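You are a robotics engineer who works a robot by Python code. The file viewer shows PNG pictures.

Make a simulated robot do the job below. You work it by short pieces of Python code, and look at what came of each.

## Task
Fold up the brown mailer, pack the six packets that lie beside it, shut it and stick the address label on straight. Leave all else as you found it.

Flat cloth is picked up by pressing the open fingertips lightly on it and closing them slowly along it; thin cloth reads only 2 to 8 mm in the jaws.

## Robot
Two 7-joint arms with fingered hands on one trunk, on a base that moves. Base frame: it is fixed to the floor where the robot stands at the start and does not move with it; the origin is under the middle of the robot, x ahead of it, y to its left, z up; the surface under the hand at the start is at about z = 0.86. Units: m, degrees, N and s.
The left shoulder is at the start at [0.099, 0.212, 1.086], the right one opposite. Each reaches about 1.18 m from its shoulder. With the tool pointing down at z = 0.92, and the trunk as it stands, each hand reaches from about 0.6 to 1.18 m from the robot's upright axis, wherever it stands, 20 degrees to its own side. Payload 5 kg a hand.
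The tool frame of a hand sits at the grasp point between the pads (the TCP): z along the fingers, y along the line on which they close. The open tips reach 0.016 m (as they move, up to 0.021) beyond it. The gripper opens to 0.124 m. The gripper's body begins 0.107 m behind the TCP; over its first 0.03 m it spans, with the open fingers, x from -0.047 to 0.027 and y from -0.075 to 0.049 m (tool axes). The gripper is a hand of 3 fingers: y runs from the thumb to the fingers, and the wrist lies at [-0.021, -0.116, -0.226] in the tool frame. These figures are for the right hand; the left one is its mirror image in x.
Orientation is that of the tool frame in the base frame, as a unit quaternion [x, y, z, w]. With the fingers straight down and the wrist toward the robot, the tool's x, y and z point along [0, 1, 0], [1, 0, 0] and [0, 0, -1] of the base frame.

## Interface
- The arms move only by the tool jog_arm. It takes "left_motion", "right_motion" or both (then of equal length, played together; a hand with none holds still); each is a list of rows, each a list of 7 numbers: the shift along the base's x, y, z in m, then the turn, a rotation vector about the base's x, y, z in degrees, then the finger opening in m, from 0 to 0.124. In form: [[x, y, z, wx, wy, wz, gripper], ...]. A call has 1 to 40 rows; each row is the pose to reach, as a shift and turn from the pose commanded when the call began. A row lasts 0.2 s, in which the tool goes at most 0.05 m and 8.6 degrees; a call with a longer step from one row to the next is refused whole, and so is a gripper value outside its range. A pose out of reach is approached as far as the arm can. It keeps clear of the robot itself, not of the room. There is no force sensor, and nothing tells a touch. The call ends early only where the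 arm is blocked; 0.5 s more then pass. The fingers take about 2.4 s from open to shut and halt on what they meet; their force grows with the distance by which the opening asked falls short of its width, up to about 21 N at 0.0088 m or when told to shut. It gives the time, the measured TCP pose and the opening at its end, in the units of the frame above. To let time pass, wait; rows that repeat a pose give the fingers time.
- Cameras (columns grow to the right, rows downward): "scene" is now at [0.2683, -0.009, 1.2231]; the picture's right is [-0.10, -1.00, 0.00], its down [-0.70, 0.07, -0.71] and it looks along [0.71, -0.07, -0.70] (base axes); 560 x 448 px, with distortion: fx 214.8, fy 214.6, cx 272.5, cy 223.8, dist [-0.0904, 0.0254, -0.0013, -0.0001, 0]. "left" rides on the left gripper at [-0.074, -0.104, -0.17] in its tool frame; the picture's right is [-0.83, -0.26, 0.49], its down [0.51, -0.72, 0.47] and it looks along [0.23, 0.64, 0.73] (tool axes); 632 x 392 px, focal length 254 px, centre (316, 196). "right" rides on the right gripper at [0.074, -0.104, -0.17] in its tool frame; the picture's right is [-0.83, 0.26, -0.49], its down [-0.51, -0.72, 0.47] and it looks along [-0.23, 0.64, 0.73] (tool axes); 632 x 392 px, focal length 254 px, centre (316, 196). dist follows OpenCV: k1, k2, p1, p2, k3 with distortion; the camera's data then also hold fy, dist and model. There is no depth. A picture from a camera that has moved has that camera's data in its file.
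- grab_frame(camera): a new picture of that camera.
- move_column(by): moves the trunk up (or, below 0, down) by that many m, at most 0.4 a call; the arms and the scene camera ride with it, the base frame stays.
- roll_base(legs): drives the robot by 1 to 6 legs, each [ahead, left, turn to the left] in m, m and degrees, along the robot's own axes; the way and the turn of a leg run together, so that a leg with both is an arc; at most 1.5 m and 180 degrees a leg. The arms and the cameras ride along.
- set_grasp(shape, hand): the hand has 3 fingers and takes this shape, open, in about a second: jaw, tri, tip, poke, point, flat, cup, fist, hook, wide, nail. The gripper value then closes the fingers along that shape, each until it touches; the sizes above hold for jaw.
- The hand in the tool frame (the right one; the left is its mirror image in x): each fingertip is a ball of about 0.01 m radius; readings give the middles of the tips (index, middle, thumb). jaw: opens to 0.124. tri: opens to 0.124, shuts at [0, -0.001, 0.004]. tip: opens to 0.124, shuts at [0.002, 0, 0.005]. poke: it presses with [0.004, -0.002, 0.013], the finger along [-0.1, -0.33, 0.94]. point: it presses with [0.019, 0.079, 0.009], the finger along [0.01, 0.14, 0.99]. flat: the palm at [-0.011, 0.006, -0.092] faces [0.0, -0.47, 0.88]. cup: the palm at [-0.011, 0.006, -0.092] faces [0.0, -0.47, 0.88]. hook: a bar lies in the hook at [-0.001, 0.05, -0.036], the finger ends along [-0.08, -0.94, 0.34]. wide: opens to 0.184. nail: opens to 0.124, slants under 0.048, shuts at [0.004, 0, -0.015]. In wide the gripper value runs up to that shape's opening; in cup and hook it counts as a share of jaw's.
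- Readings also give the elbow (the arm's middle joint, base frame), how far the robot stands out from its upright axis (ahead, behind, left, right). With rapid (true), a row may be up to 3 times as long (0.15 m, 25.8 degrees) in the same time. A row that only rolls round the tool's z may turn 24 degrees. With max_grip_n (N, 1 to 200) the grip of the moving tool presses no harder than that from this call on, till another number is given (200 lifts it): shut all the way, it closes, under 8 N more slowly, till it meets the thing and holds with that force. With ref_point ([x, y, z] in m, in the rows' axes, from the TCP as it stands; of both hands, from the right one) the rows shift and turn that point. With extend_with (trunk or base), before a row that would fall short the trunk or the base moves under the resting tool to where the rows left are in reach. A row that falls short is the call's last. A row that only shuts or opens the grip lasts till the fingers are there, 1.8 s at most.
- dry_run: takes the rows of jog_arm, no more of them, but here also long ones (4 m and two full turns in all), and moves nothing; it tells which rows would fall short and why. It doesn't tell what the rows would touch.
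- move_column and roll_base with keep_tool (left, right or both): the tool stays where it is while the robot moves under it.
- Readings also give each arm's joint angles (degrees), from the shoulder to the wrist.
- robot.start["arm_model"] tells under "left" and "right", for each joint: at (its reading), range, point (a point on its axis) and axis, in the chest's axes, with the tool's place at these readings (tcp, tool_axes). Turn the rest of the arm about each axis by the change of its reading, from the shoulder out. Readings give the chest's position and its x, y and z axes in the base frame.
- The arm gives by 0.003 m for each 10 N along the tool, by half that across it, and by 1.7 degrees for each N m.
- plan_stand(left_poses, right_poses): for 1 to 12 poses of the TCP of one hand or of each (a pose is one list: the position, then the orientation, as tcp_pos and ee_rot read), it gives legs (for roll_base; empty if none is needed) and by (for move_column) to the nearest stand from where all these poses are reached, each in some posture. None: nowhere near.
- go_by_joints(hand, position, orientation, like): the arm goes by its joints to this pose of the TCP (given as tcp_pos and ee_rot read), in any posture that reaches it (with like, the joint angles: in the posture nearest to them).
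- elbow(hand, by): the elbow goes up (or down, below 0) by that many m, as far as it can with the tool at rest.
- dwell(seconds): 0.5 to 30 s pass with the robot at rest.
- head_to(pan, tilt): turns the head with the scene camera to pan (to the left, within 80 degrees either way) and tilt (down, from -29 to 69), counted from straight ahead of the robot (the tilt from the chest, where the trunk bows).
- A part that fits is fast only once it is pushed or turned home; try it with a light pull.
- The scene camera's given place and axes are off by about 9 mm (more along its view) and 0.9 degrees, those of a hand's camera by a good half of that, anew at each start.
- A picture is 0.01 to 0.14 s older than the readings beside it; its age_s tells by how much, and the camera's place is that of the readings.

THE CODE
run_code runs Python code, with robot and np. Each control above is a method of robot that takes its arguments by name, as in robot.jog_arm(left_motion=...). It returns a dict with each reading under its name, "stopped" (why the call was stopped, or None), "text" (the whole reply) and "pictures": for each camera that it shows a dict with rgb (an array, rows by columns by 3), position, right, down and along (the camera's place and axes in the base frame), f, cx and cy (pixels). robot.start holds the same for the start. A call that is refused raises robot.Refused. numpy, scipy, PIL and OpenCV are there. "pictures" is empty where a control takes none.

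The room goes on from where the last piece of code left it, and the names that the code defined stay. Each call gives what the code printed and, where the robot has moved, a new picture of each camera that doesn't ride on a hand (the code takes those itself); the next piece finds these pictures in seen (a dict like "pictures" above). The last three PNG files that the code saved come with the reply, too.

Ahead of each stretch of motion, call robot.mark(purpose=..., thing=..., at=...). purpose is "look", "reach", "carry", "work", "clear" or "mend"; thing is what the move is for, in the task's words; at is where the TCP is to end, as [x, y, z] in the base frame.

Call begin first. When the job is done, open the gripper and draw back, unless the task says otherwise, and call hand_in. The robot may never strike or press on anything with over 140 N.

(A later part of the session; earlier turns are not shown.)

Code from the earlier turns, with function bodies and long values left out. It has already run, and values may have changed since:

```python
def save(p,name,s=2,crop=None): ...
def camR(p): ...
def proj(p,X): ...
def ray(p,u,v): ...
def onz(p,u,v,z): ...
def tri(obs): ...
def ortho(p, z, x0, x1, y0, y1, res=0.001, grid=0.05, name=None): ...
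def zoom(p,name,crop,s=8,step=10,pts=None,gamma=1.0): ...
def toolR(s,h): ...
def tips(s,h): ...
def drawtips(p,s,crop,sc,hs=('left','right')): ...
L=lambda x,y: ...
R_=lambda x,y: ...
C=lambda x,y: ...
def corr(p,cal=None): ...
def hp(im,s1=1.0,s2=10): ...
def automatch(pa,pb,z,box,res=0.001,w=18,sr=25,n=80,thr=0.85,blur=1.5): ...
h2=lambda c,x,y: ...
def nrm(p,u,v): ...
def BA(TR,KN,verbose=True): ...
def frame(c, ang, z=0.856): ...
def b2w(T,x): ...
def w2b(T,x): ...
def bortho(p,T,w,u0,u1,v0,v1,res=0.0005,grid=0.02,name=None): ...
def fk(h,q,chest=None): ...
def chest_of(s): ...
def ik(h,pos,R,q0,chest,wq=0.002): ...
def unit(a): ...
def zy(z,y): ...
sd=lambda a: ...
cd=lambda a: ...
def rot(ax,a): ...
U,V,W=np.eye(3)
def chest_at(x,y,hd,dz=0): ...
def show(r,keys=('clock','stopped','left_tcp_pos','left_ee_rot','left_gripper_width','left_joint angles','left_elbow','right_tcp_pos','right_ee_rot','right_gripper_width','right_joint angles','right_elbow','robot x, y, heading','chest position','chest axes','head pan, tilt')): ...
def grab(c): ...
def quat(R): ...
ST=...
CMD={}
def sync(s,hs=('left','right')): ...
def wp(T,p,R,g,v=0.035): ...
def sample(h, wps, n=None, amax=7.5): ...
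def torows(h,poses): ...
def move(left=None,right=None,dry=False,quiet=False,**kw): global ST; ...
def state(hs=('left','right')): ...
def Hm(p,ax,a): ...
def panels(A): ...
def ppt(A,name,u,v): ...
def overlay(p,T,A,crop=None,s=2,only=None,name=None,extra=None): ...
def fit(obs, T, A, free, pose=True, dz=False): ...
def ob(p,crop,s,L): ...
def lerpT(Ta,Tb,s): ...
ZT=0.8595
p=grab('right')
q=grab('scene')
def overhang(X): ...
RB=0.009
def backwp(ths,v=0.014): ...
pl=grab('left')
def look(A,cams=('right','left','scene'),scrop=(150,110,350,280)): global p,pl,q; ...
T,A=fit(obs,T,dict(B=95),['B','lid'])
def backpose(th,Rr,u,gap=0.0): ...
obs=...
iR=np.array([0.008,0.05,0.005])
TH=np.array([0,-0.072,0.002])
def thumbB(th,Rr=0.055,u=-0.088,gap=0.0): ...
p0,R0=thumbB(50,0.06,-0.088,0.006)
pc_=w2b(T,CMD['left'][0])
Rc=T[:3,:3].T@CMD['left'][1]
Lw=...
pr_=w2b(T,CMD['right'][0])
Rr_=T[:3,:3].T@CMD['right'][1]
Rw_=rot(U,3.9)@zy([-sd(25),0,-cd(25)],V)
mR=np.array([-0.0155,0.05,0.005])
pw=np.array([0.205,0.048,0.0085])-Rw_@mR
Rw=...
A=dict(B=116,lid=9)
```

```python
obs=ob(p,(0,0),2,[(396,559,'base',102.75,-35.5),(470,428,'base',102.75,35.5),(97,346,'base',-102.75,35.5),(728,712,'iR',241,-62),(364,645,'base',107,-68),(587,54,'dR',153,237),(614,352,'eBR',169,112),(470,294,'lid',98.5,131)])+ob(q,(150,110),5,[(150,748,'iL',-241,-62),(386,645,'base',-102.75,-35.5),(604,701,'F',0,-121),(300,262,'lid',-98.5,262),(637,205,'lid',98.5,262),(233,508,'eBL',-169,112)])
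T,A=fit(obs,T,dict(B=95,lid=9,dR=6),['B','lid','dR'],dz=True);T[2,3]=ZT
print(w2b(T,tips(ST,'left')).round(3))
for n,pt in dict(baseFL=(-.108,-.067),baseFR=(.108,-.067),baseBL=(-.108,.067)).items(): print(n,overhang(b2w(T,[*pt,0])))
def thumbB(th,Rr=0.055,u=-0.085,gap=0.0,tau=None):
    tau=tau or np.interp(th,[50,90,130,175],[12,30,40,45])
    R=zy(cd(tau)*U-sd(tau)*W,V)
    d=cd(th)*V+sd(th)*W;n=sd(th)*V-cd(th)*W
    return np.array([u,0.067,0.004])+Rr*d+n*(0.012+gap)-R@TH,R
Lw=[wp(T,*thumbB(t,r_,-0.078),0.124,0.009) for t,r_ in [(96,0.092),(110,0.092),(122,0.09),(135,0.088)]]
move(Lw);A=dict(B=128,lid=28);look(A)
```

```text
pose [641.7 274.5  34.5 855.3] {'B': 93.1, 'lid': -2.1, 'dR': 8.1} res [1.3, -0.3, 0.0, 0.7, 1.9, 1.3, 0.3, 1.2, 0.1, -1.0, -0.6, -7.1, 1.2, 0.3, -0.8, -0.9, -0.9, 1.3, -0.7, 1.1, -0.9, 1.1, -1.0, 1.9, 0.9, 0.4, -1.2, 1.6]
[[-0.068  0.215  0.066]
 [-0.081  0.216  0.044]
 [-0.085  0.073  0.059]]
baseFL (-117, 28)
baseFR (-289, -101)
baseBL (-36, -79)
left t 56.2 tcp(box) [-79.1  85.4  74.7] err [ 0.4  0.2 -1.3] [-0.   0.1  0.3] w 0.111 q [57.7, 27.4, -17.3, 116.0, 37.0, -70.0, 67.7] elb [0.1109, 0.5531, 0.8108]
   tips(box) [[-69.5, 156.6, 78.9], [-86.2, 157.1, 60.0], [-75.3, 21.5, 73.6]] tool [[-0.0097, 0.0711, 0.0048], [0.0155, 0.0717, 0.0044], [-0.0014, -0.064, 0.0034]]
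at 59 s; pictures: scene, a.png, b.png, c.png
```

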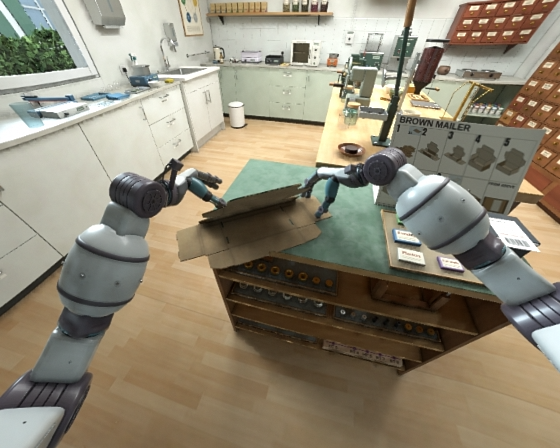

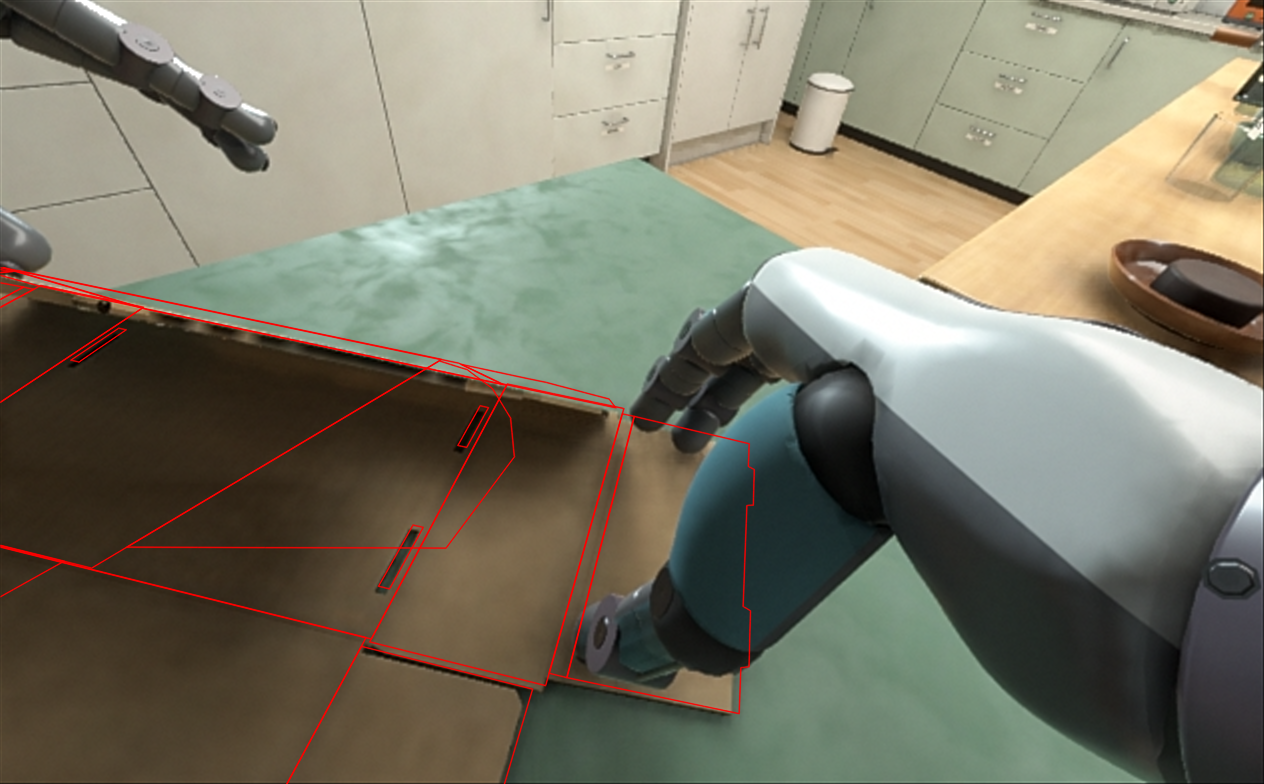

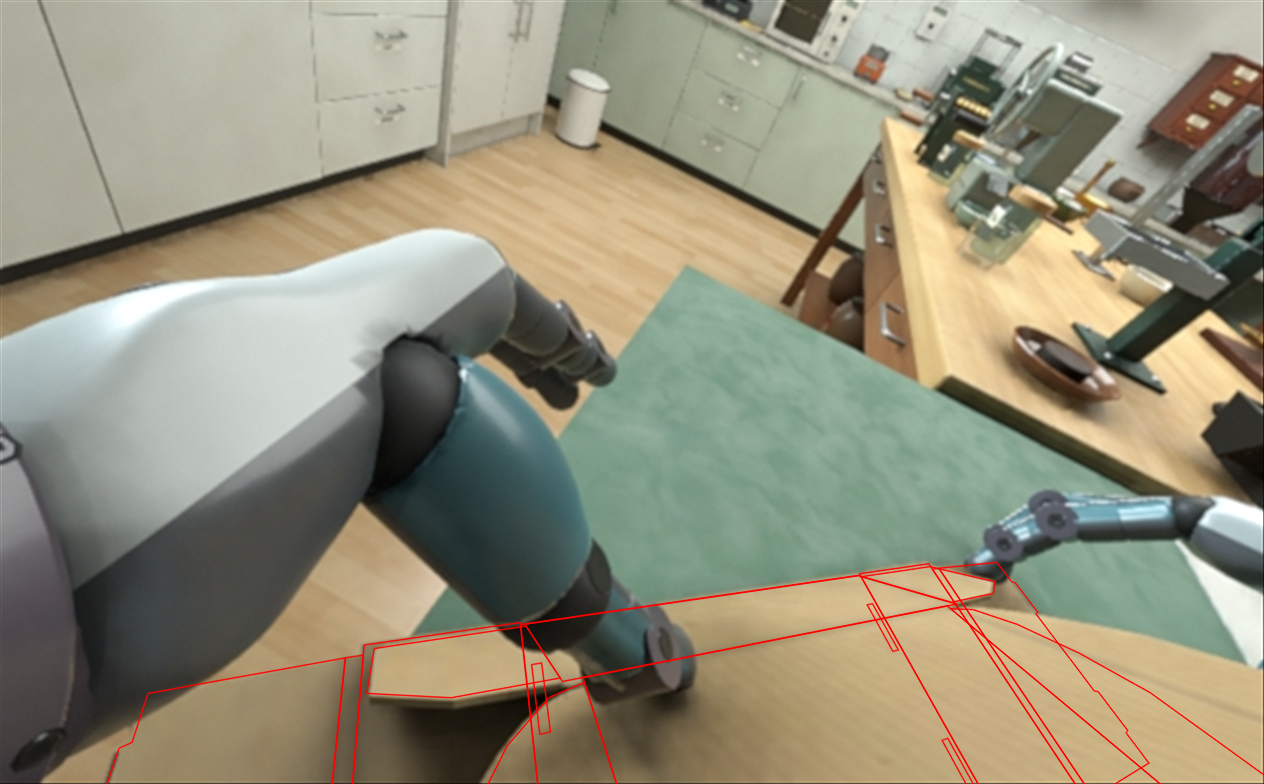

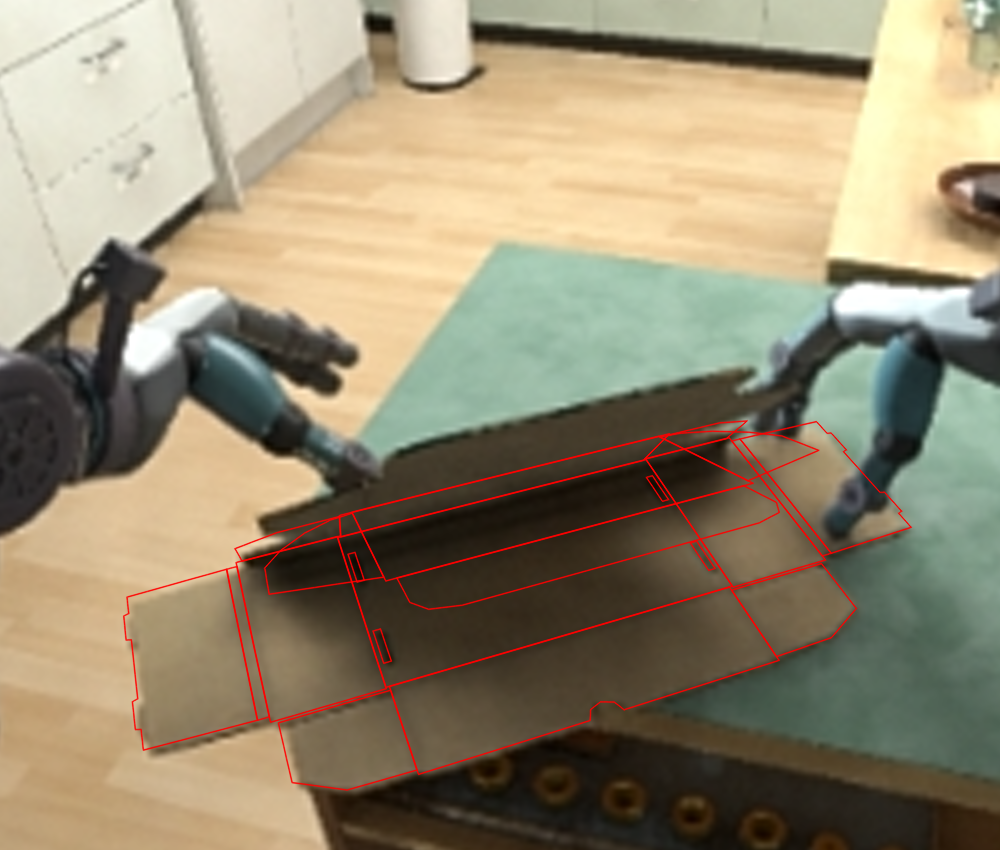

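```python
TH=np.array([0,-0.066,0.003])
Lw=[wp(T,*thumbB(t,r_,-0.075,tau=ta),0.124,0.01) for t,r_,ta in [(148,0.075,46),(160,0.062,50),(168,0.055,52)]]
move(Lw);A=dict(B=168,lid=2);look(A)
```

```text
left t 63.0 tcp(box) [-83.4  82.2  43.4] err [-6.5  0.5 13.9] [-3.2 -1.3 -0.8] w 0.111 q [61.2, 28.0, -21.8, 113.8, 35.6, -77.9, 65.9] elb [0.1325, 0.5595, 0.8243]
   tips(box) [[-71.8, 153.2, 41.9], [-91.6, 153.2, 26.2], [-72.8, 14.0, 55.2]] tool [[-0.0097, 0.0711, 0.0048], [0.0155, 0.0717, 0.0044], [-0.014, -0.0686, 0.0012]]
at 66 s; pictures: scene, a.png, b.png, c.png
```

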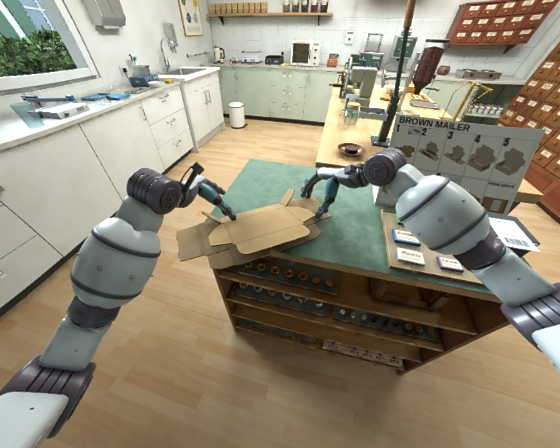

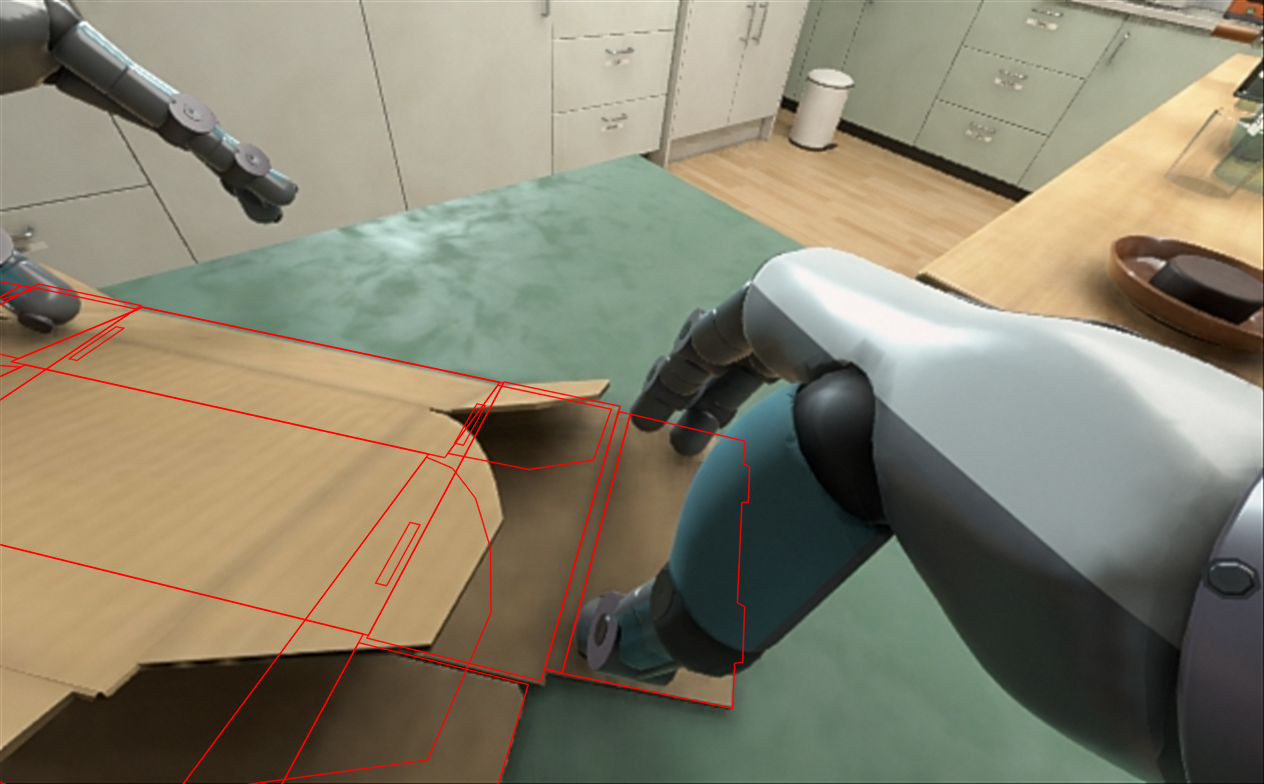

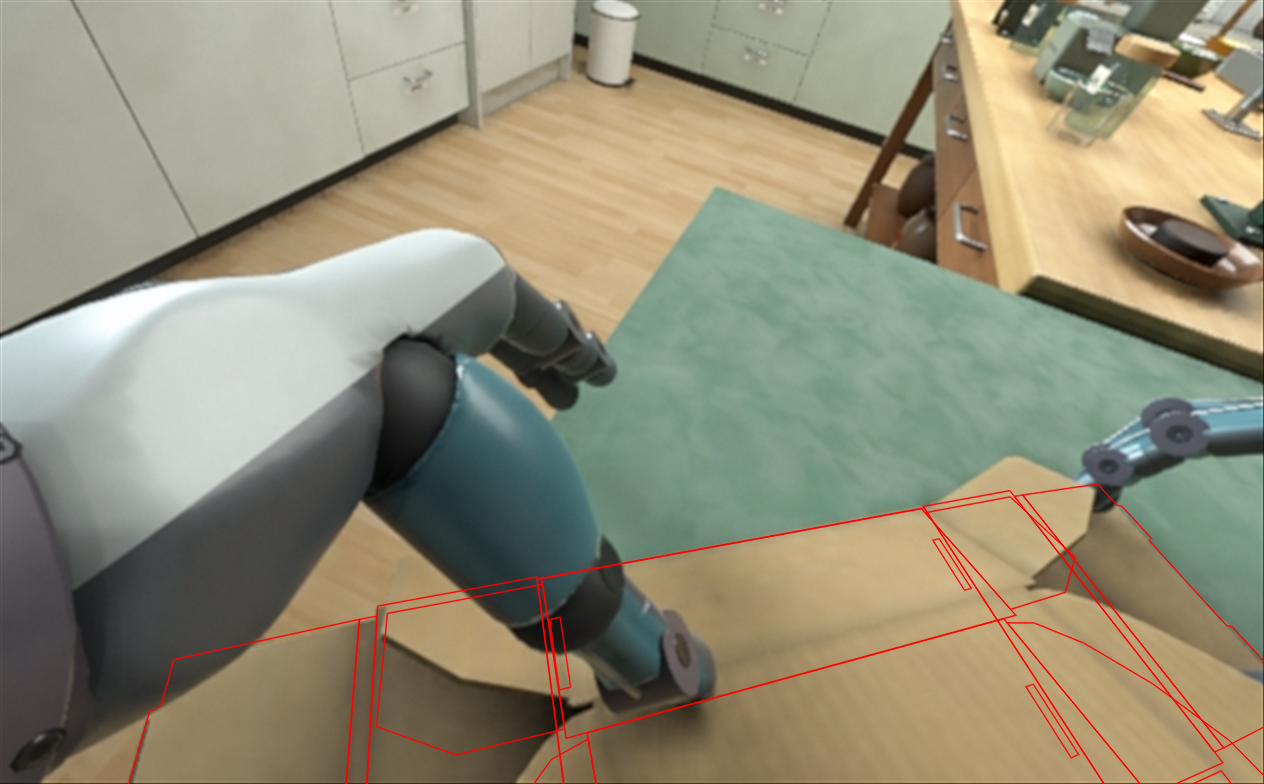

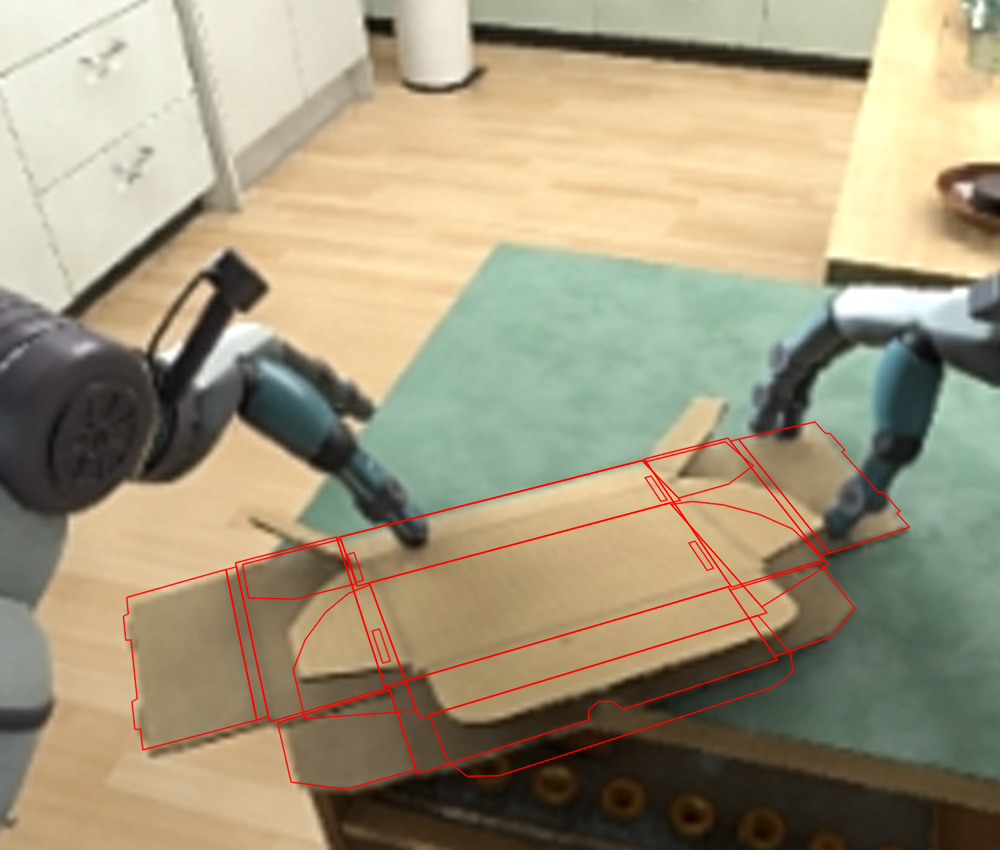

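```python
Pmax=(p,pl,q)
robot.mark(purpose='clear',thing='brown mailer',at=b2w(T,thumbB(55,0.06)[0]).round(3).tolist())
TH=np.array([0,-0.07,0.003])
Lw=[wp(T,*thumbB(t,r_,-0.08,tau=ta),0.124,v) for t,r_,ta,v in [(140,0.07,48,0.012),(120,0.068,42,0.014),(95,0.064,32,0.016),(70,0.062,22,0.016),(52,0.062,15,0.016)]]
move(Lw);A=dict(B=65,lid=8);look(A)
```

```text
left t 69.4 tcp(box) [-81.4 183.3  46.2] err [ 1.5 -1.3 -0. ] [ 0.   0.1 -0. ] w 0.1178 q [55.2, 22.1, -10.6, 95.8, 60.1, -42.7, 50.4] elb [0.1164, 0.5151, 0.7895]
   tips(box) [[-74.2, 254.4, 54.4], [-81.2, 255.0, 30.1], [-80.0, 111.5, 45.8]] tool [[-0.0097, 0.0711, 0.0048], [0.0155, 0.0717, 0.0044], [-0.0001, -0.0718, 0.0015]]
at 73 s; pictures: scene, a.png, b.png, c.png
```

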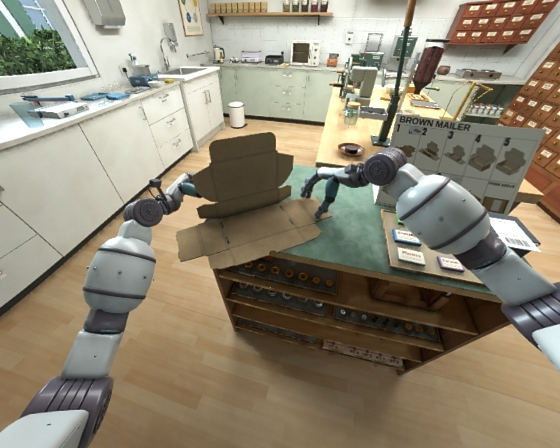

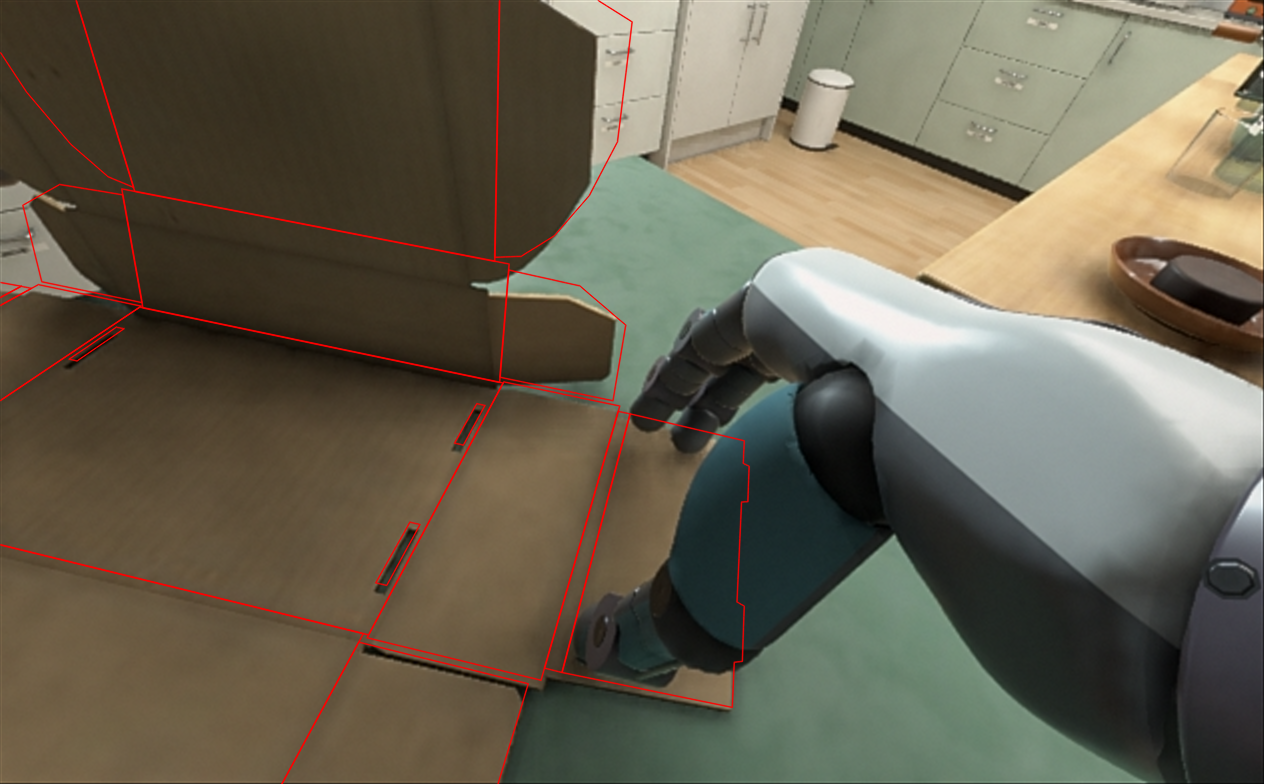

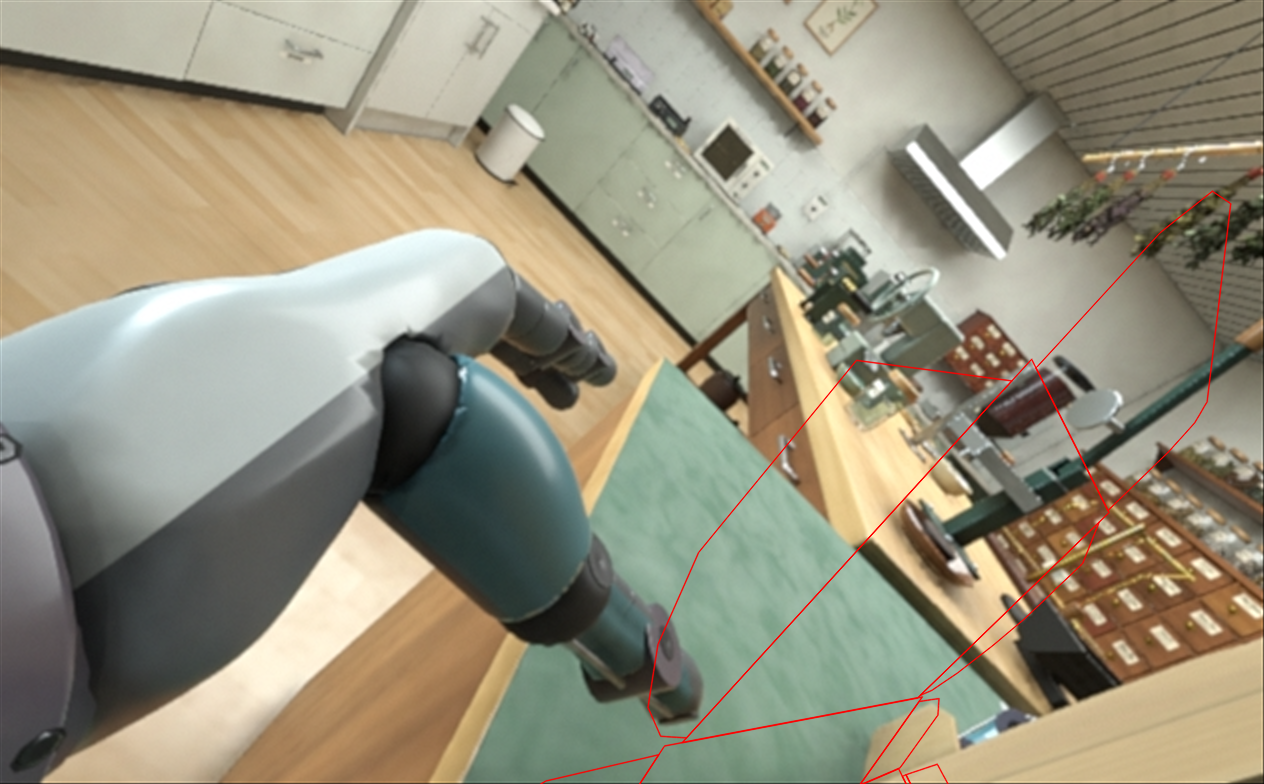

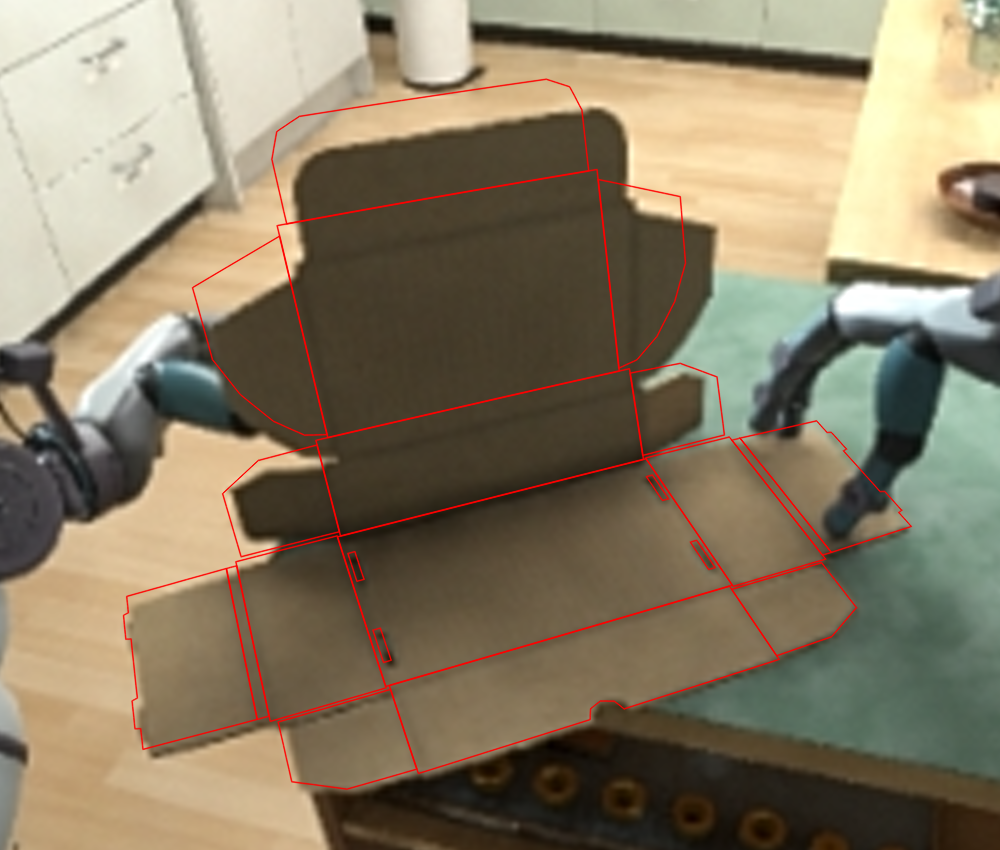

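```python
obs=ob(p,(0,0),2,[(396,561,'base',102.75,-35.5),(469,428,'base',102.75,35.5),(92,348,'base',-102.75,35.5),(732,709,'iR',241,-62),(472,285,'lid',98.5,131),(596,36,'dR',153,237),(615,320,'eBR',169,112),(610,377,'eBR',169,70),(75,207,'lid',-98.5,131)])+ob(q,(150,110),5,[(150,754,'iL',-241,-62),(386,648,'base',-102.75,-35.5),(299,263,'lid',-98.5,262),(636,200,'lid',98.5,262),(231,490,'eBL',-169,112),(247,540,'eBL',-169,70),(701,373,'eBR',169,112),(716,228,'dR',153,237)])
T,A=fit(obs,T,dict(B=85,lid=5,dR=6,eBR=-15,eBL=-15),['B','lid','dR','eBR','eBL'])
pm,plm,qm=Pmax
obs=ob(pm,(0,0),2,[(430,408,'lid',98.5,131),(430,645,'dR',153,237),(103,697,'lid',98.5,262),(609,380,'eBR',169,70)])+ob(plm,(0,0),2,[(592,705,'lid',-98.5,131),(1028,586,'lid',98.5,131),(384,637,'eBL',-169,112),(1092,487,'eBR',169,112)])+ob(qm,(150,110),5,[(300,677,'dL',-153,237),(250,520,'eBL',-169,112)])
fit(obs,T,dict(B=140,lid=20,dR=6,eBR=-35,eBL=-35),['B','lid','dR','dL','eBR','eBL'],pose=False)
overlay(p,T,A,name='a.png');overlay(q,T,A,(150,110,350,280),5,name='c.png');zoom(pm,'b.png',(0,120,340,392),4);
```

```text
pose [639.4 271.8  34.7 859.5] {'B': 88.9, 'lid': 3.5, 'dR': 2.7, 'eBR': -19.9, 'eBL': -19.0} res [0.5, -0.8, -0.1, -0.0, -0.2, -0.1, 1.3, 3.4, -0.8, -1.4, -1.0, -7.3, 2.4, -1.6, 1.8, 0.2, -0.6, -1.0, -0.9, 0.1, -0.3, 0.1, -0.8, 0.2, 1.6, -0.2, -0.7, -0.3, -0.7, -0.1, 2.3, -0.1, 2.4, -0.6]
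pose [639.4 271.8  34.7 859.5] {'B': 145.5, 'lid': 11.6, 'dR': -2.0, 'dL': 22.0, 'eBR': -17.6, 'eBL': -25.6} res [-1.4, 0.2, -3.9, 0.0, -18.1, 0.4, 1.6, -2.6, 0.0, -2.1, 1.6, -0.1, -3.6, -0.8, 4.2, 8.4, 0.4, -0.4, -2.0, 1.6]
at 73 s; pictures: a.png, c.png, b.png
```

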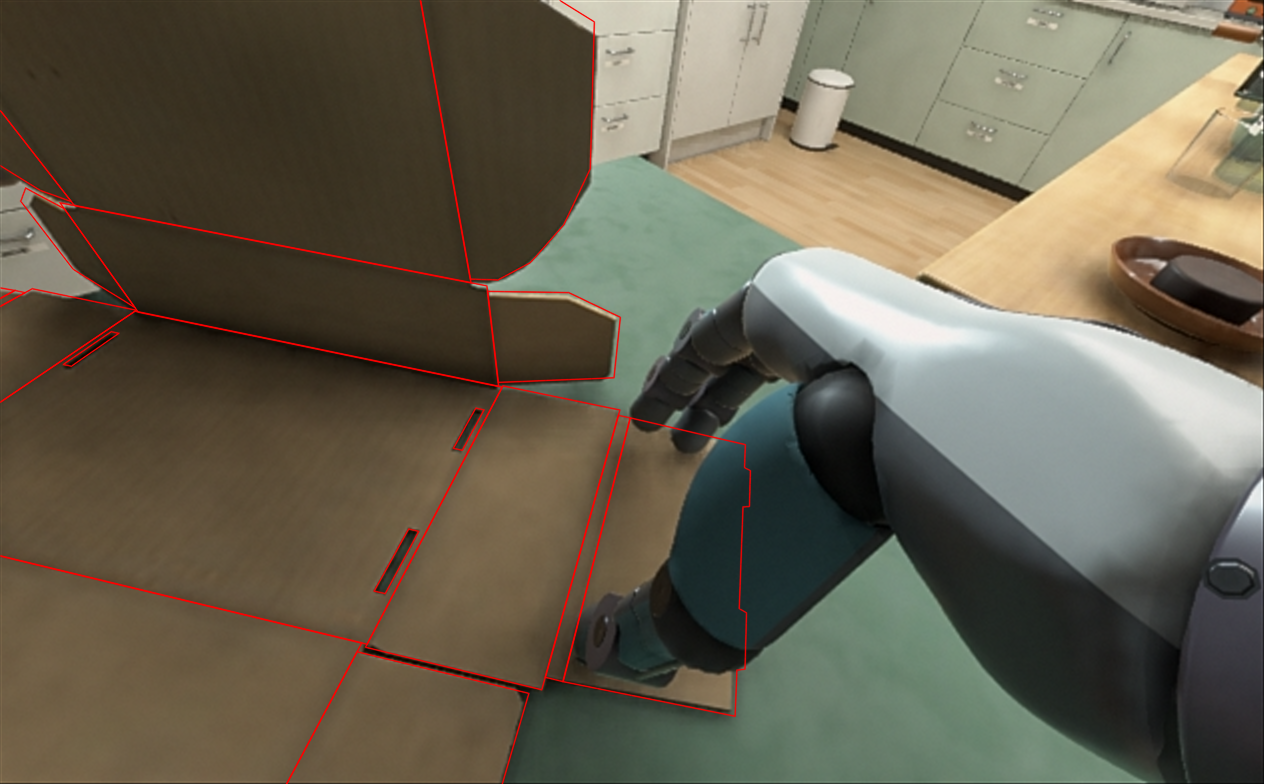

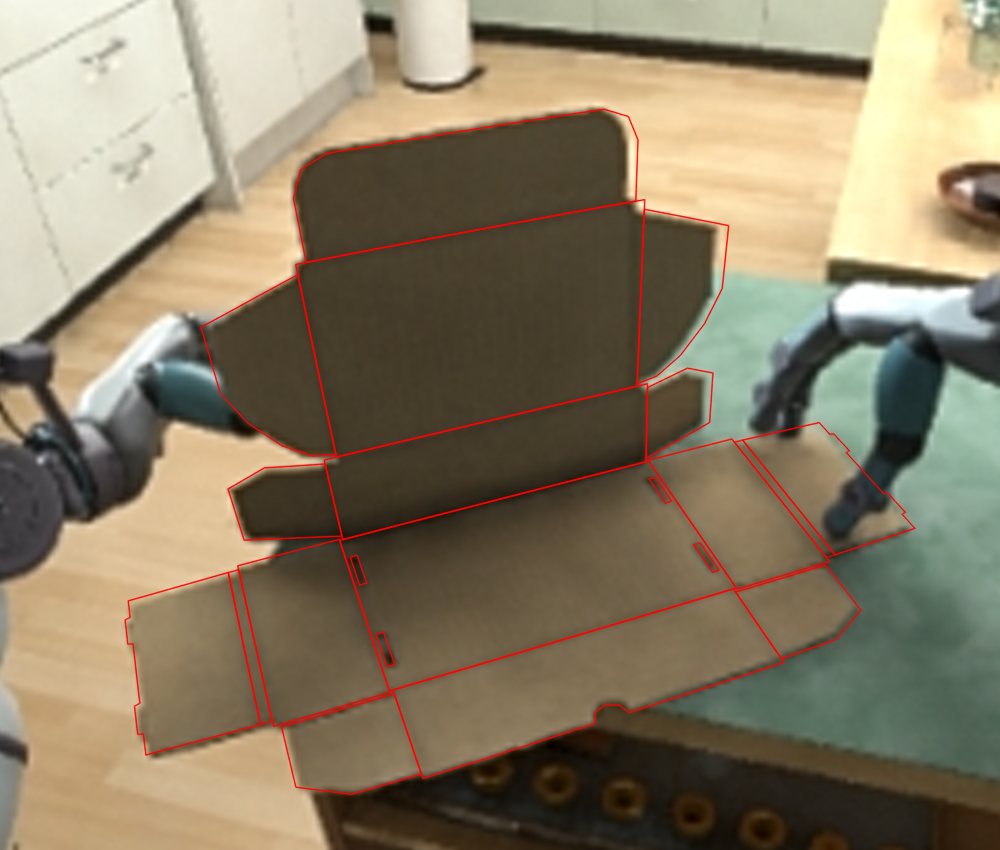

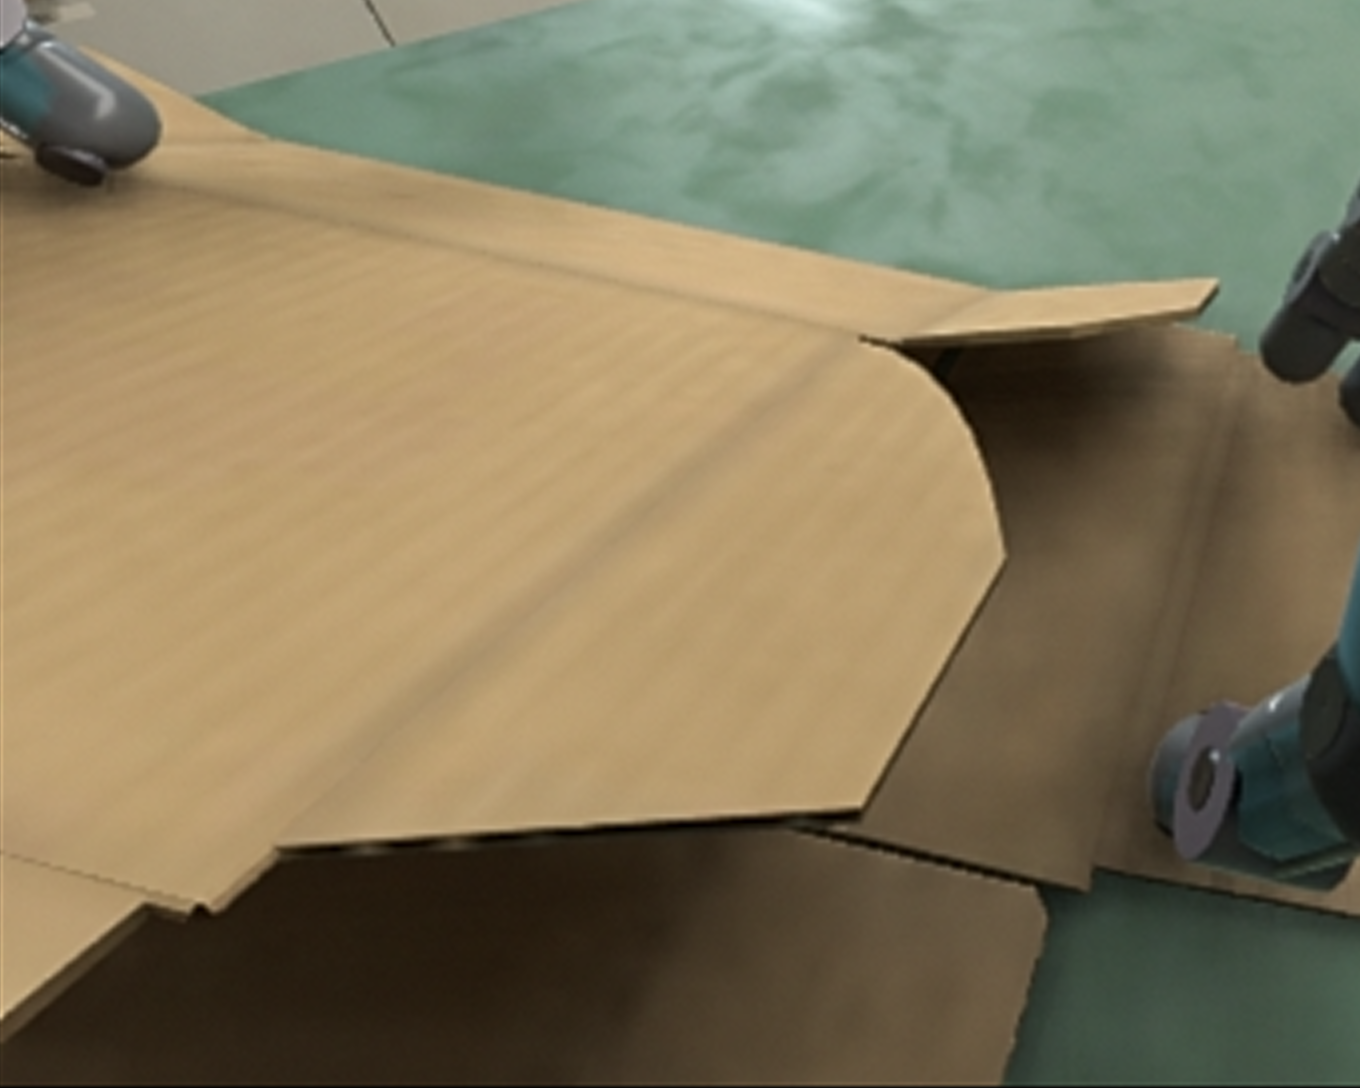

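```python
for n,pt in dict(a=(-.07,-.118),b=(-.05,-.118),c=(-.03,-.118),baseFL=(-.108,-.067)).items(): print(n,overhang(b2w(T,[*pt,0])))
SH=np.array([[-0.008,0.010,0.005],[0.016,0.010,0.005],[0,-0.011,0.004]])
def frontpose(th,gap=0.0,u=-0.065):
    tau=np.interp(th,[0,60,132],[8,20,35]);zh=unit([0.85,0.53,0])
    R=zy(cd(tau)*zh-sd(tau)*W,np.cross(W,zh))
    d=-cd(th)*V+sd(th)*W;n=-sd(th)*V-cd(th)*W
    f=SH@R.T;k=np.interp(th,[80,120],[0,1]);ref=f[0]*(1-k)+f[1]*k
    Rr=np.interp(th,[0,80,120],[0.050,0.054,0.048])
    p=np.array([u,-0.067,0.004])+Rr*d-ref
    p+=n*(RB+0.002+gap-((f-ref)@n).min())
    return p,R
def cur(h): return w2b(T,CMD[h][0]),T[:3,:3].T@CMD[h][1]
p0,R0=frontpose(0,0.008);print(p0,(p0+SH@R0.T).round(3))
pc_,Rc=cur('left')
Lw=[wp(T,pc_+[-0.11,0,0.04],Rc,0.09),wp(T,(-0.29,0.03,0.10),Rc,0.04),wp(T,(-0.25,-0.17,0.06),R0,0.0),wp(T,p0+[-0.07,-0.065,0.015],R0,0.0),wp(T,p0+[-0.035,-0.03,0],R0,0.0,0.025),wp(T,p0,R0,0.0,0.02)]
Rb=rot(V,-0.3)@zy([0,sd(8),-cd(8)],-U)
iR=np.array([0.008,0.05,0.005]);print((np.array([iR,mR,[0,-0.051,0.0035]])@Rb.T).round(4))
pb=np.array([-0.048,0.019,0.009])-Rb@iR;print(pb)
pr_,Rr_=cur('right')
Rw=[wp(T,pr_+[0,0,0.03],Rr_,0.08,0.02),wp(T,(0.1,-0.025,0.06),zy([-0.1,0.15,-1],[-1,0.6,0]),0.08),wp(T,pb+[0.01,-0.005,0.035],Rb,0.08),wp(T,pb+[0,0,0.012],Rb,0.08,0.015),wp(T,pb,Rb,0.08,0.005)]
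move(Lw+[wp(T,*frontpose(t),0.0) for t in range(0,133,12)],Rw,dry=True);
```

```text
a (-181, 49)
b (-197, 37)
c (-213, 25)
baseFL (-120, 31)
[-0.06485526 -0.12869444 -0.02222628] [[-0.065 -0.117 -0.015]
 [-0.068 -0.119 -0.039]
 [-0.056 -0.136 -0.023]]
[[-0.05   -0.0072 -0.0063]
 [-0.05    0.016  -0.0031]
 [ 0.051   0.0005 -0.0032]]
[0.00196756 0.02622628 0.01532644]
27 rows: left hand would fall short: row 13, 14, 15, 16, 17, 18, 19 (row 13: joint 4 at its end (1 is at the shoulder); short by 0.023 m and 4.0 degrees; another posture of the arm reaches the last pose; with extend_with the robot looks for a place from which the rows are in reach)
left fingertips at the last pose, as now bent (base frame): [[0.603, 0.351, 0.928], [0.592, 0.357, 0.908], [0.54, 0.223, 0.922]]
right fingertips at the last pose, as now bent (base frame): [[0.628, 0.32, 0.869], [0.647, 0.334, 0.872], [0.691, 0.243, 0.872]]
at 75 s; pictures: scene
```

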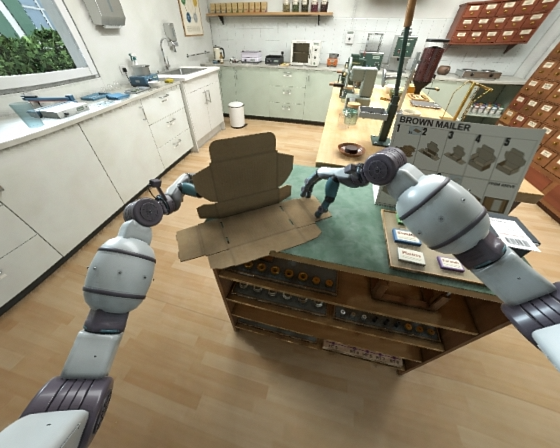

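```python
T3=frame((0.664,0.286),21,ZT)
Rp=rot(W,8)@rot(V,2)@zy([0,sd(22),-cd(22)],-U)
print((np.array([iR,mR,[0,-0.051,0.0035]])@Rp.T).round(4))
pp=np.array([-0.065,0.056,0.031])-Rp@mR
Rw=[wp(T,pr_+[0,0,0.03],Rr_,0.08,0.02),wp(T,(0.1,-0.035,0.06),zy([-0.1,0.2,-1],[-1,0.6,0]),0.08),wp(T3,pp+[0.01,-0.07,0.015],Rp,0.08),wp(T3,pp+[0,-0.055,0],Rp,0.08,0.02),wp(T3,pp,Rp,0.08,0.01)]
p0,R0=frontpose(0,0.008,-0.078)
Lw=[wp(T,pc_+[-0.13,0,0.05],Rc,0.09),wp(T,(-0.30,0.05,0.12),Rc,0.05,0.03),wp(T3,(-0.24,-0.12,0.11),R0,0.0,0.025)]
move(Lw+[wp(T3,p0+[-0.02,-0.04,0.06],R0,0),wp(T3,p0+[-0.01,-0.035,0],R0,0)]+[wp(T3,*frontpose(t,0,-0.078),0.0) for t in range(0,133,12)],Rw,dry=True)
robot.mark(purpose='carry',thing='brown mailer',at=b2w(T3,pp).round(3).tolist())
move(Lw,Rw,quiet=True);T=T3;state();look(A,scrop=(150,110,350,280))
```

```text
[[-0.049  -0.0125 -0.0059]
 [-0.0517  0.0091  0.0029]
 [ 0.0502  0.0084 -0.005 ]]
26 rows: every row is in reach
left fingertips at the last pose, as now bent (base frame): [[0.643, 0.384, 0.928], [0.633, 0.393, 0.908], [0.551, 0.274, 0.922]]
right fingertips at the last pose, as now bent (base frame): [[0.674, 0.354, 0.882], [0.693, 0.364, 0.891], [0.729, 0.27, 0.884]]
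left t 83.2 tcp(box) [-239.8 -121.5  110.5] err [ 0.2 -1.5  0.5] [-0.  -0.1  0.2] w 0.0 q [19.3, 18.2, 14.6, 139.0, 42.7, -46.0, 72.5] elb [-0.1415, 0.4186, 0.7341]
   tips(box) [[-236.8, -113.8, 118.5], [-240.5, -119.8, 94.5], [-234.4, -126.4, 109.9]] tool [[-0.0088, 0.0049, 0.0055], [0.0158, 0.0019, 0.0025], [0.0003, -0.007, 0.002]]
right t 83.2 tcp(box) [-12.   46.8  28.1] err [ 1.3 -0.   0. ] [-0.1 -0.1 -0.1] w 0.0799 q [87.5, 28.4, -50.0, 93.6, 79.0, -71.6, -58.7] elb [0.5114, -0.1969, 0.9578]
   tips(box) [[-60.1, 34.1, 22.0], [-62.3, 55.3, 30.7], [38.2, 55.7, 24.7]] tool [[0.0084, 0.0491, 0.0049], [-0.0146, 0.0487, 0.0048], [-0.0011, -0.051, 0.0023]]
at 83 s; pictures: scene, a.png, b.png, c.png
```

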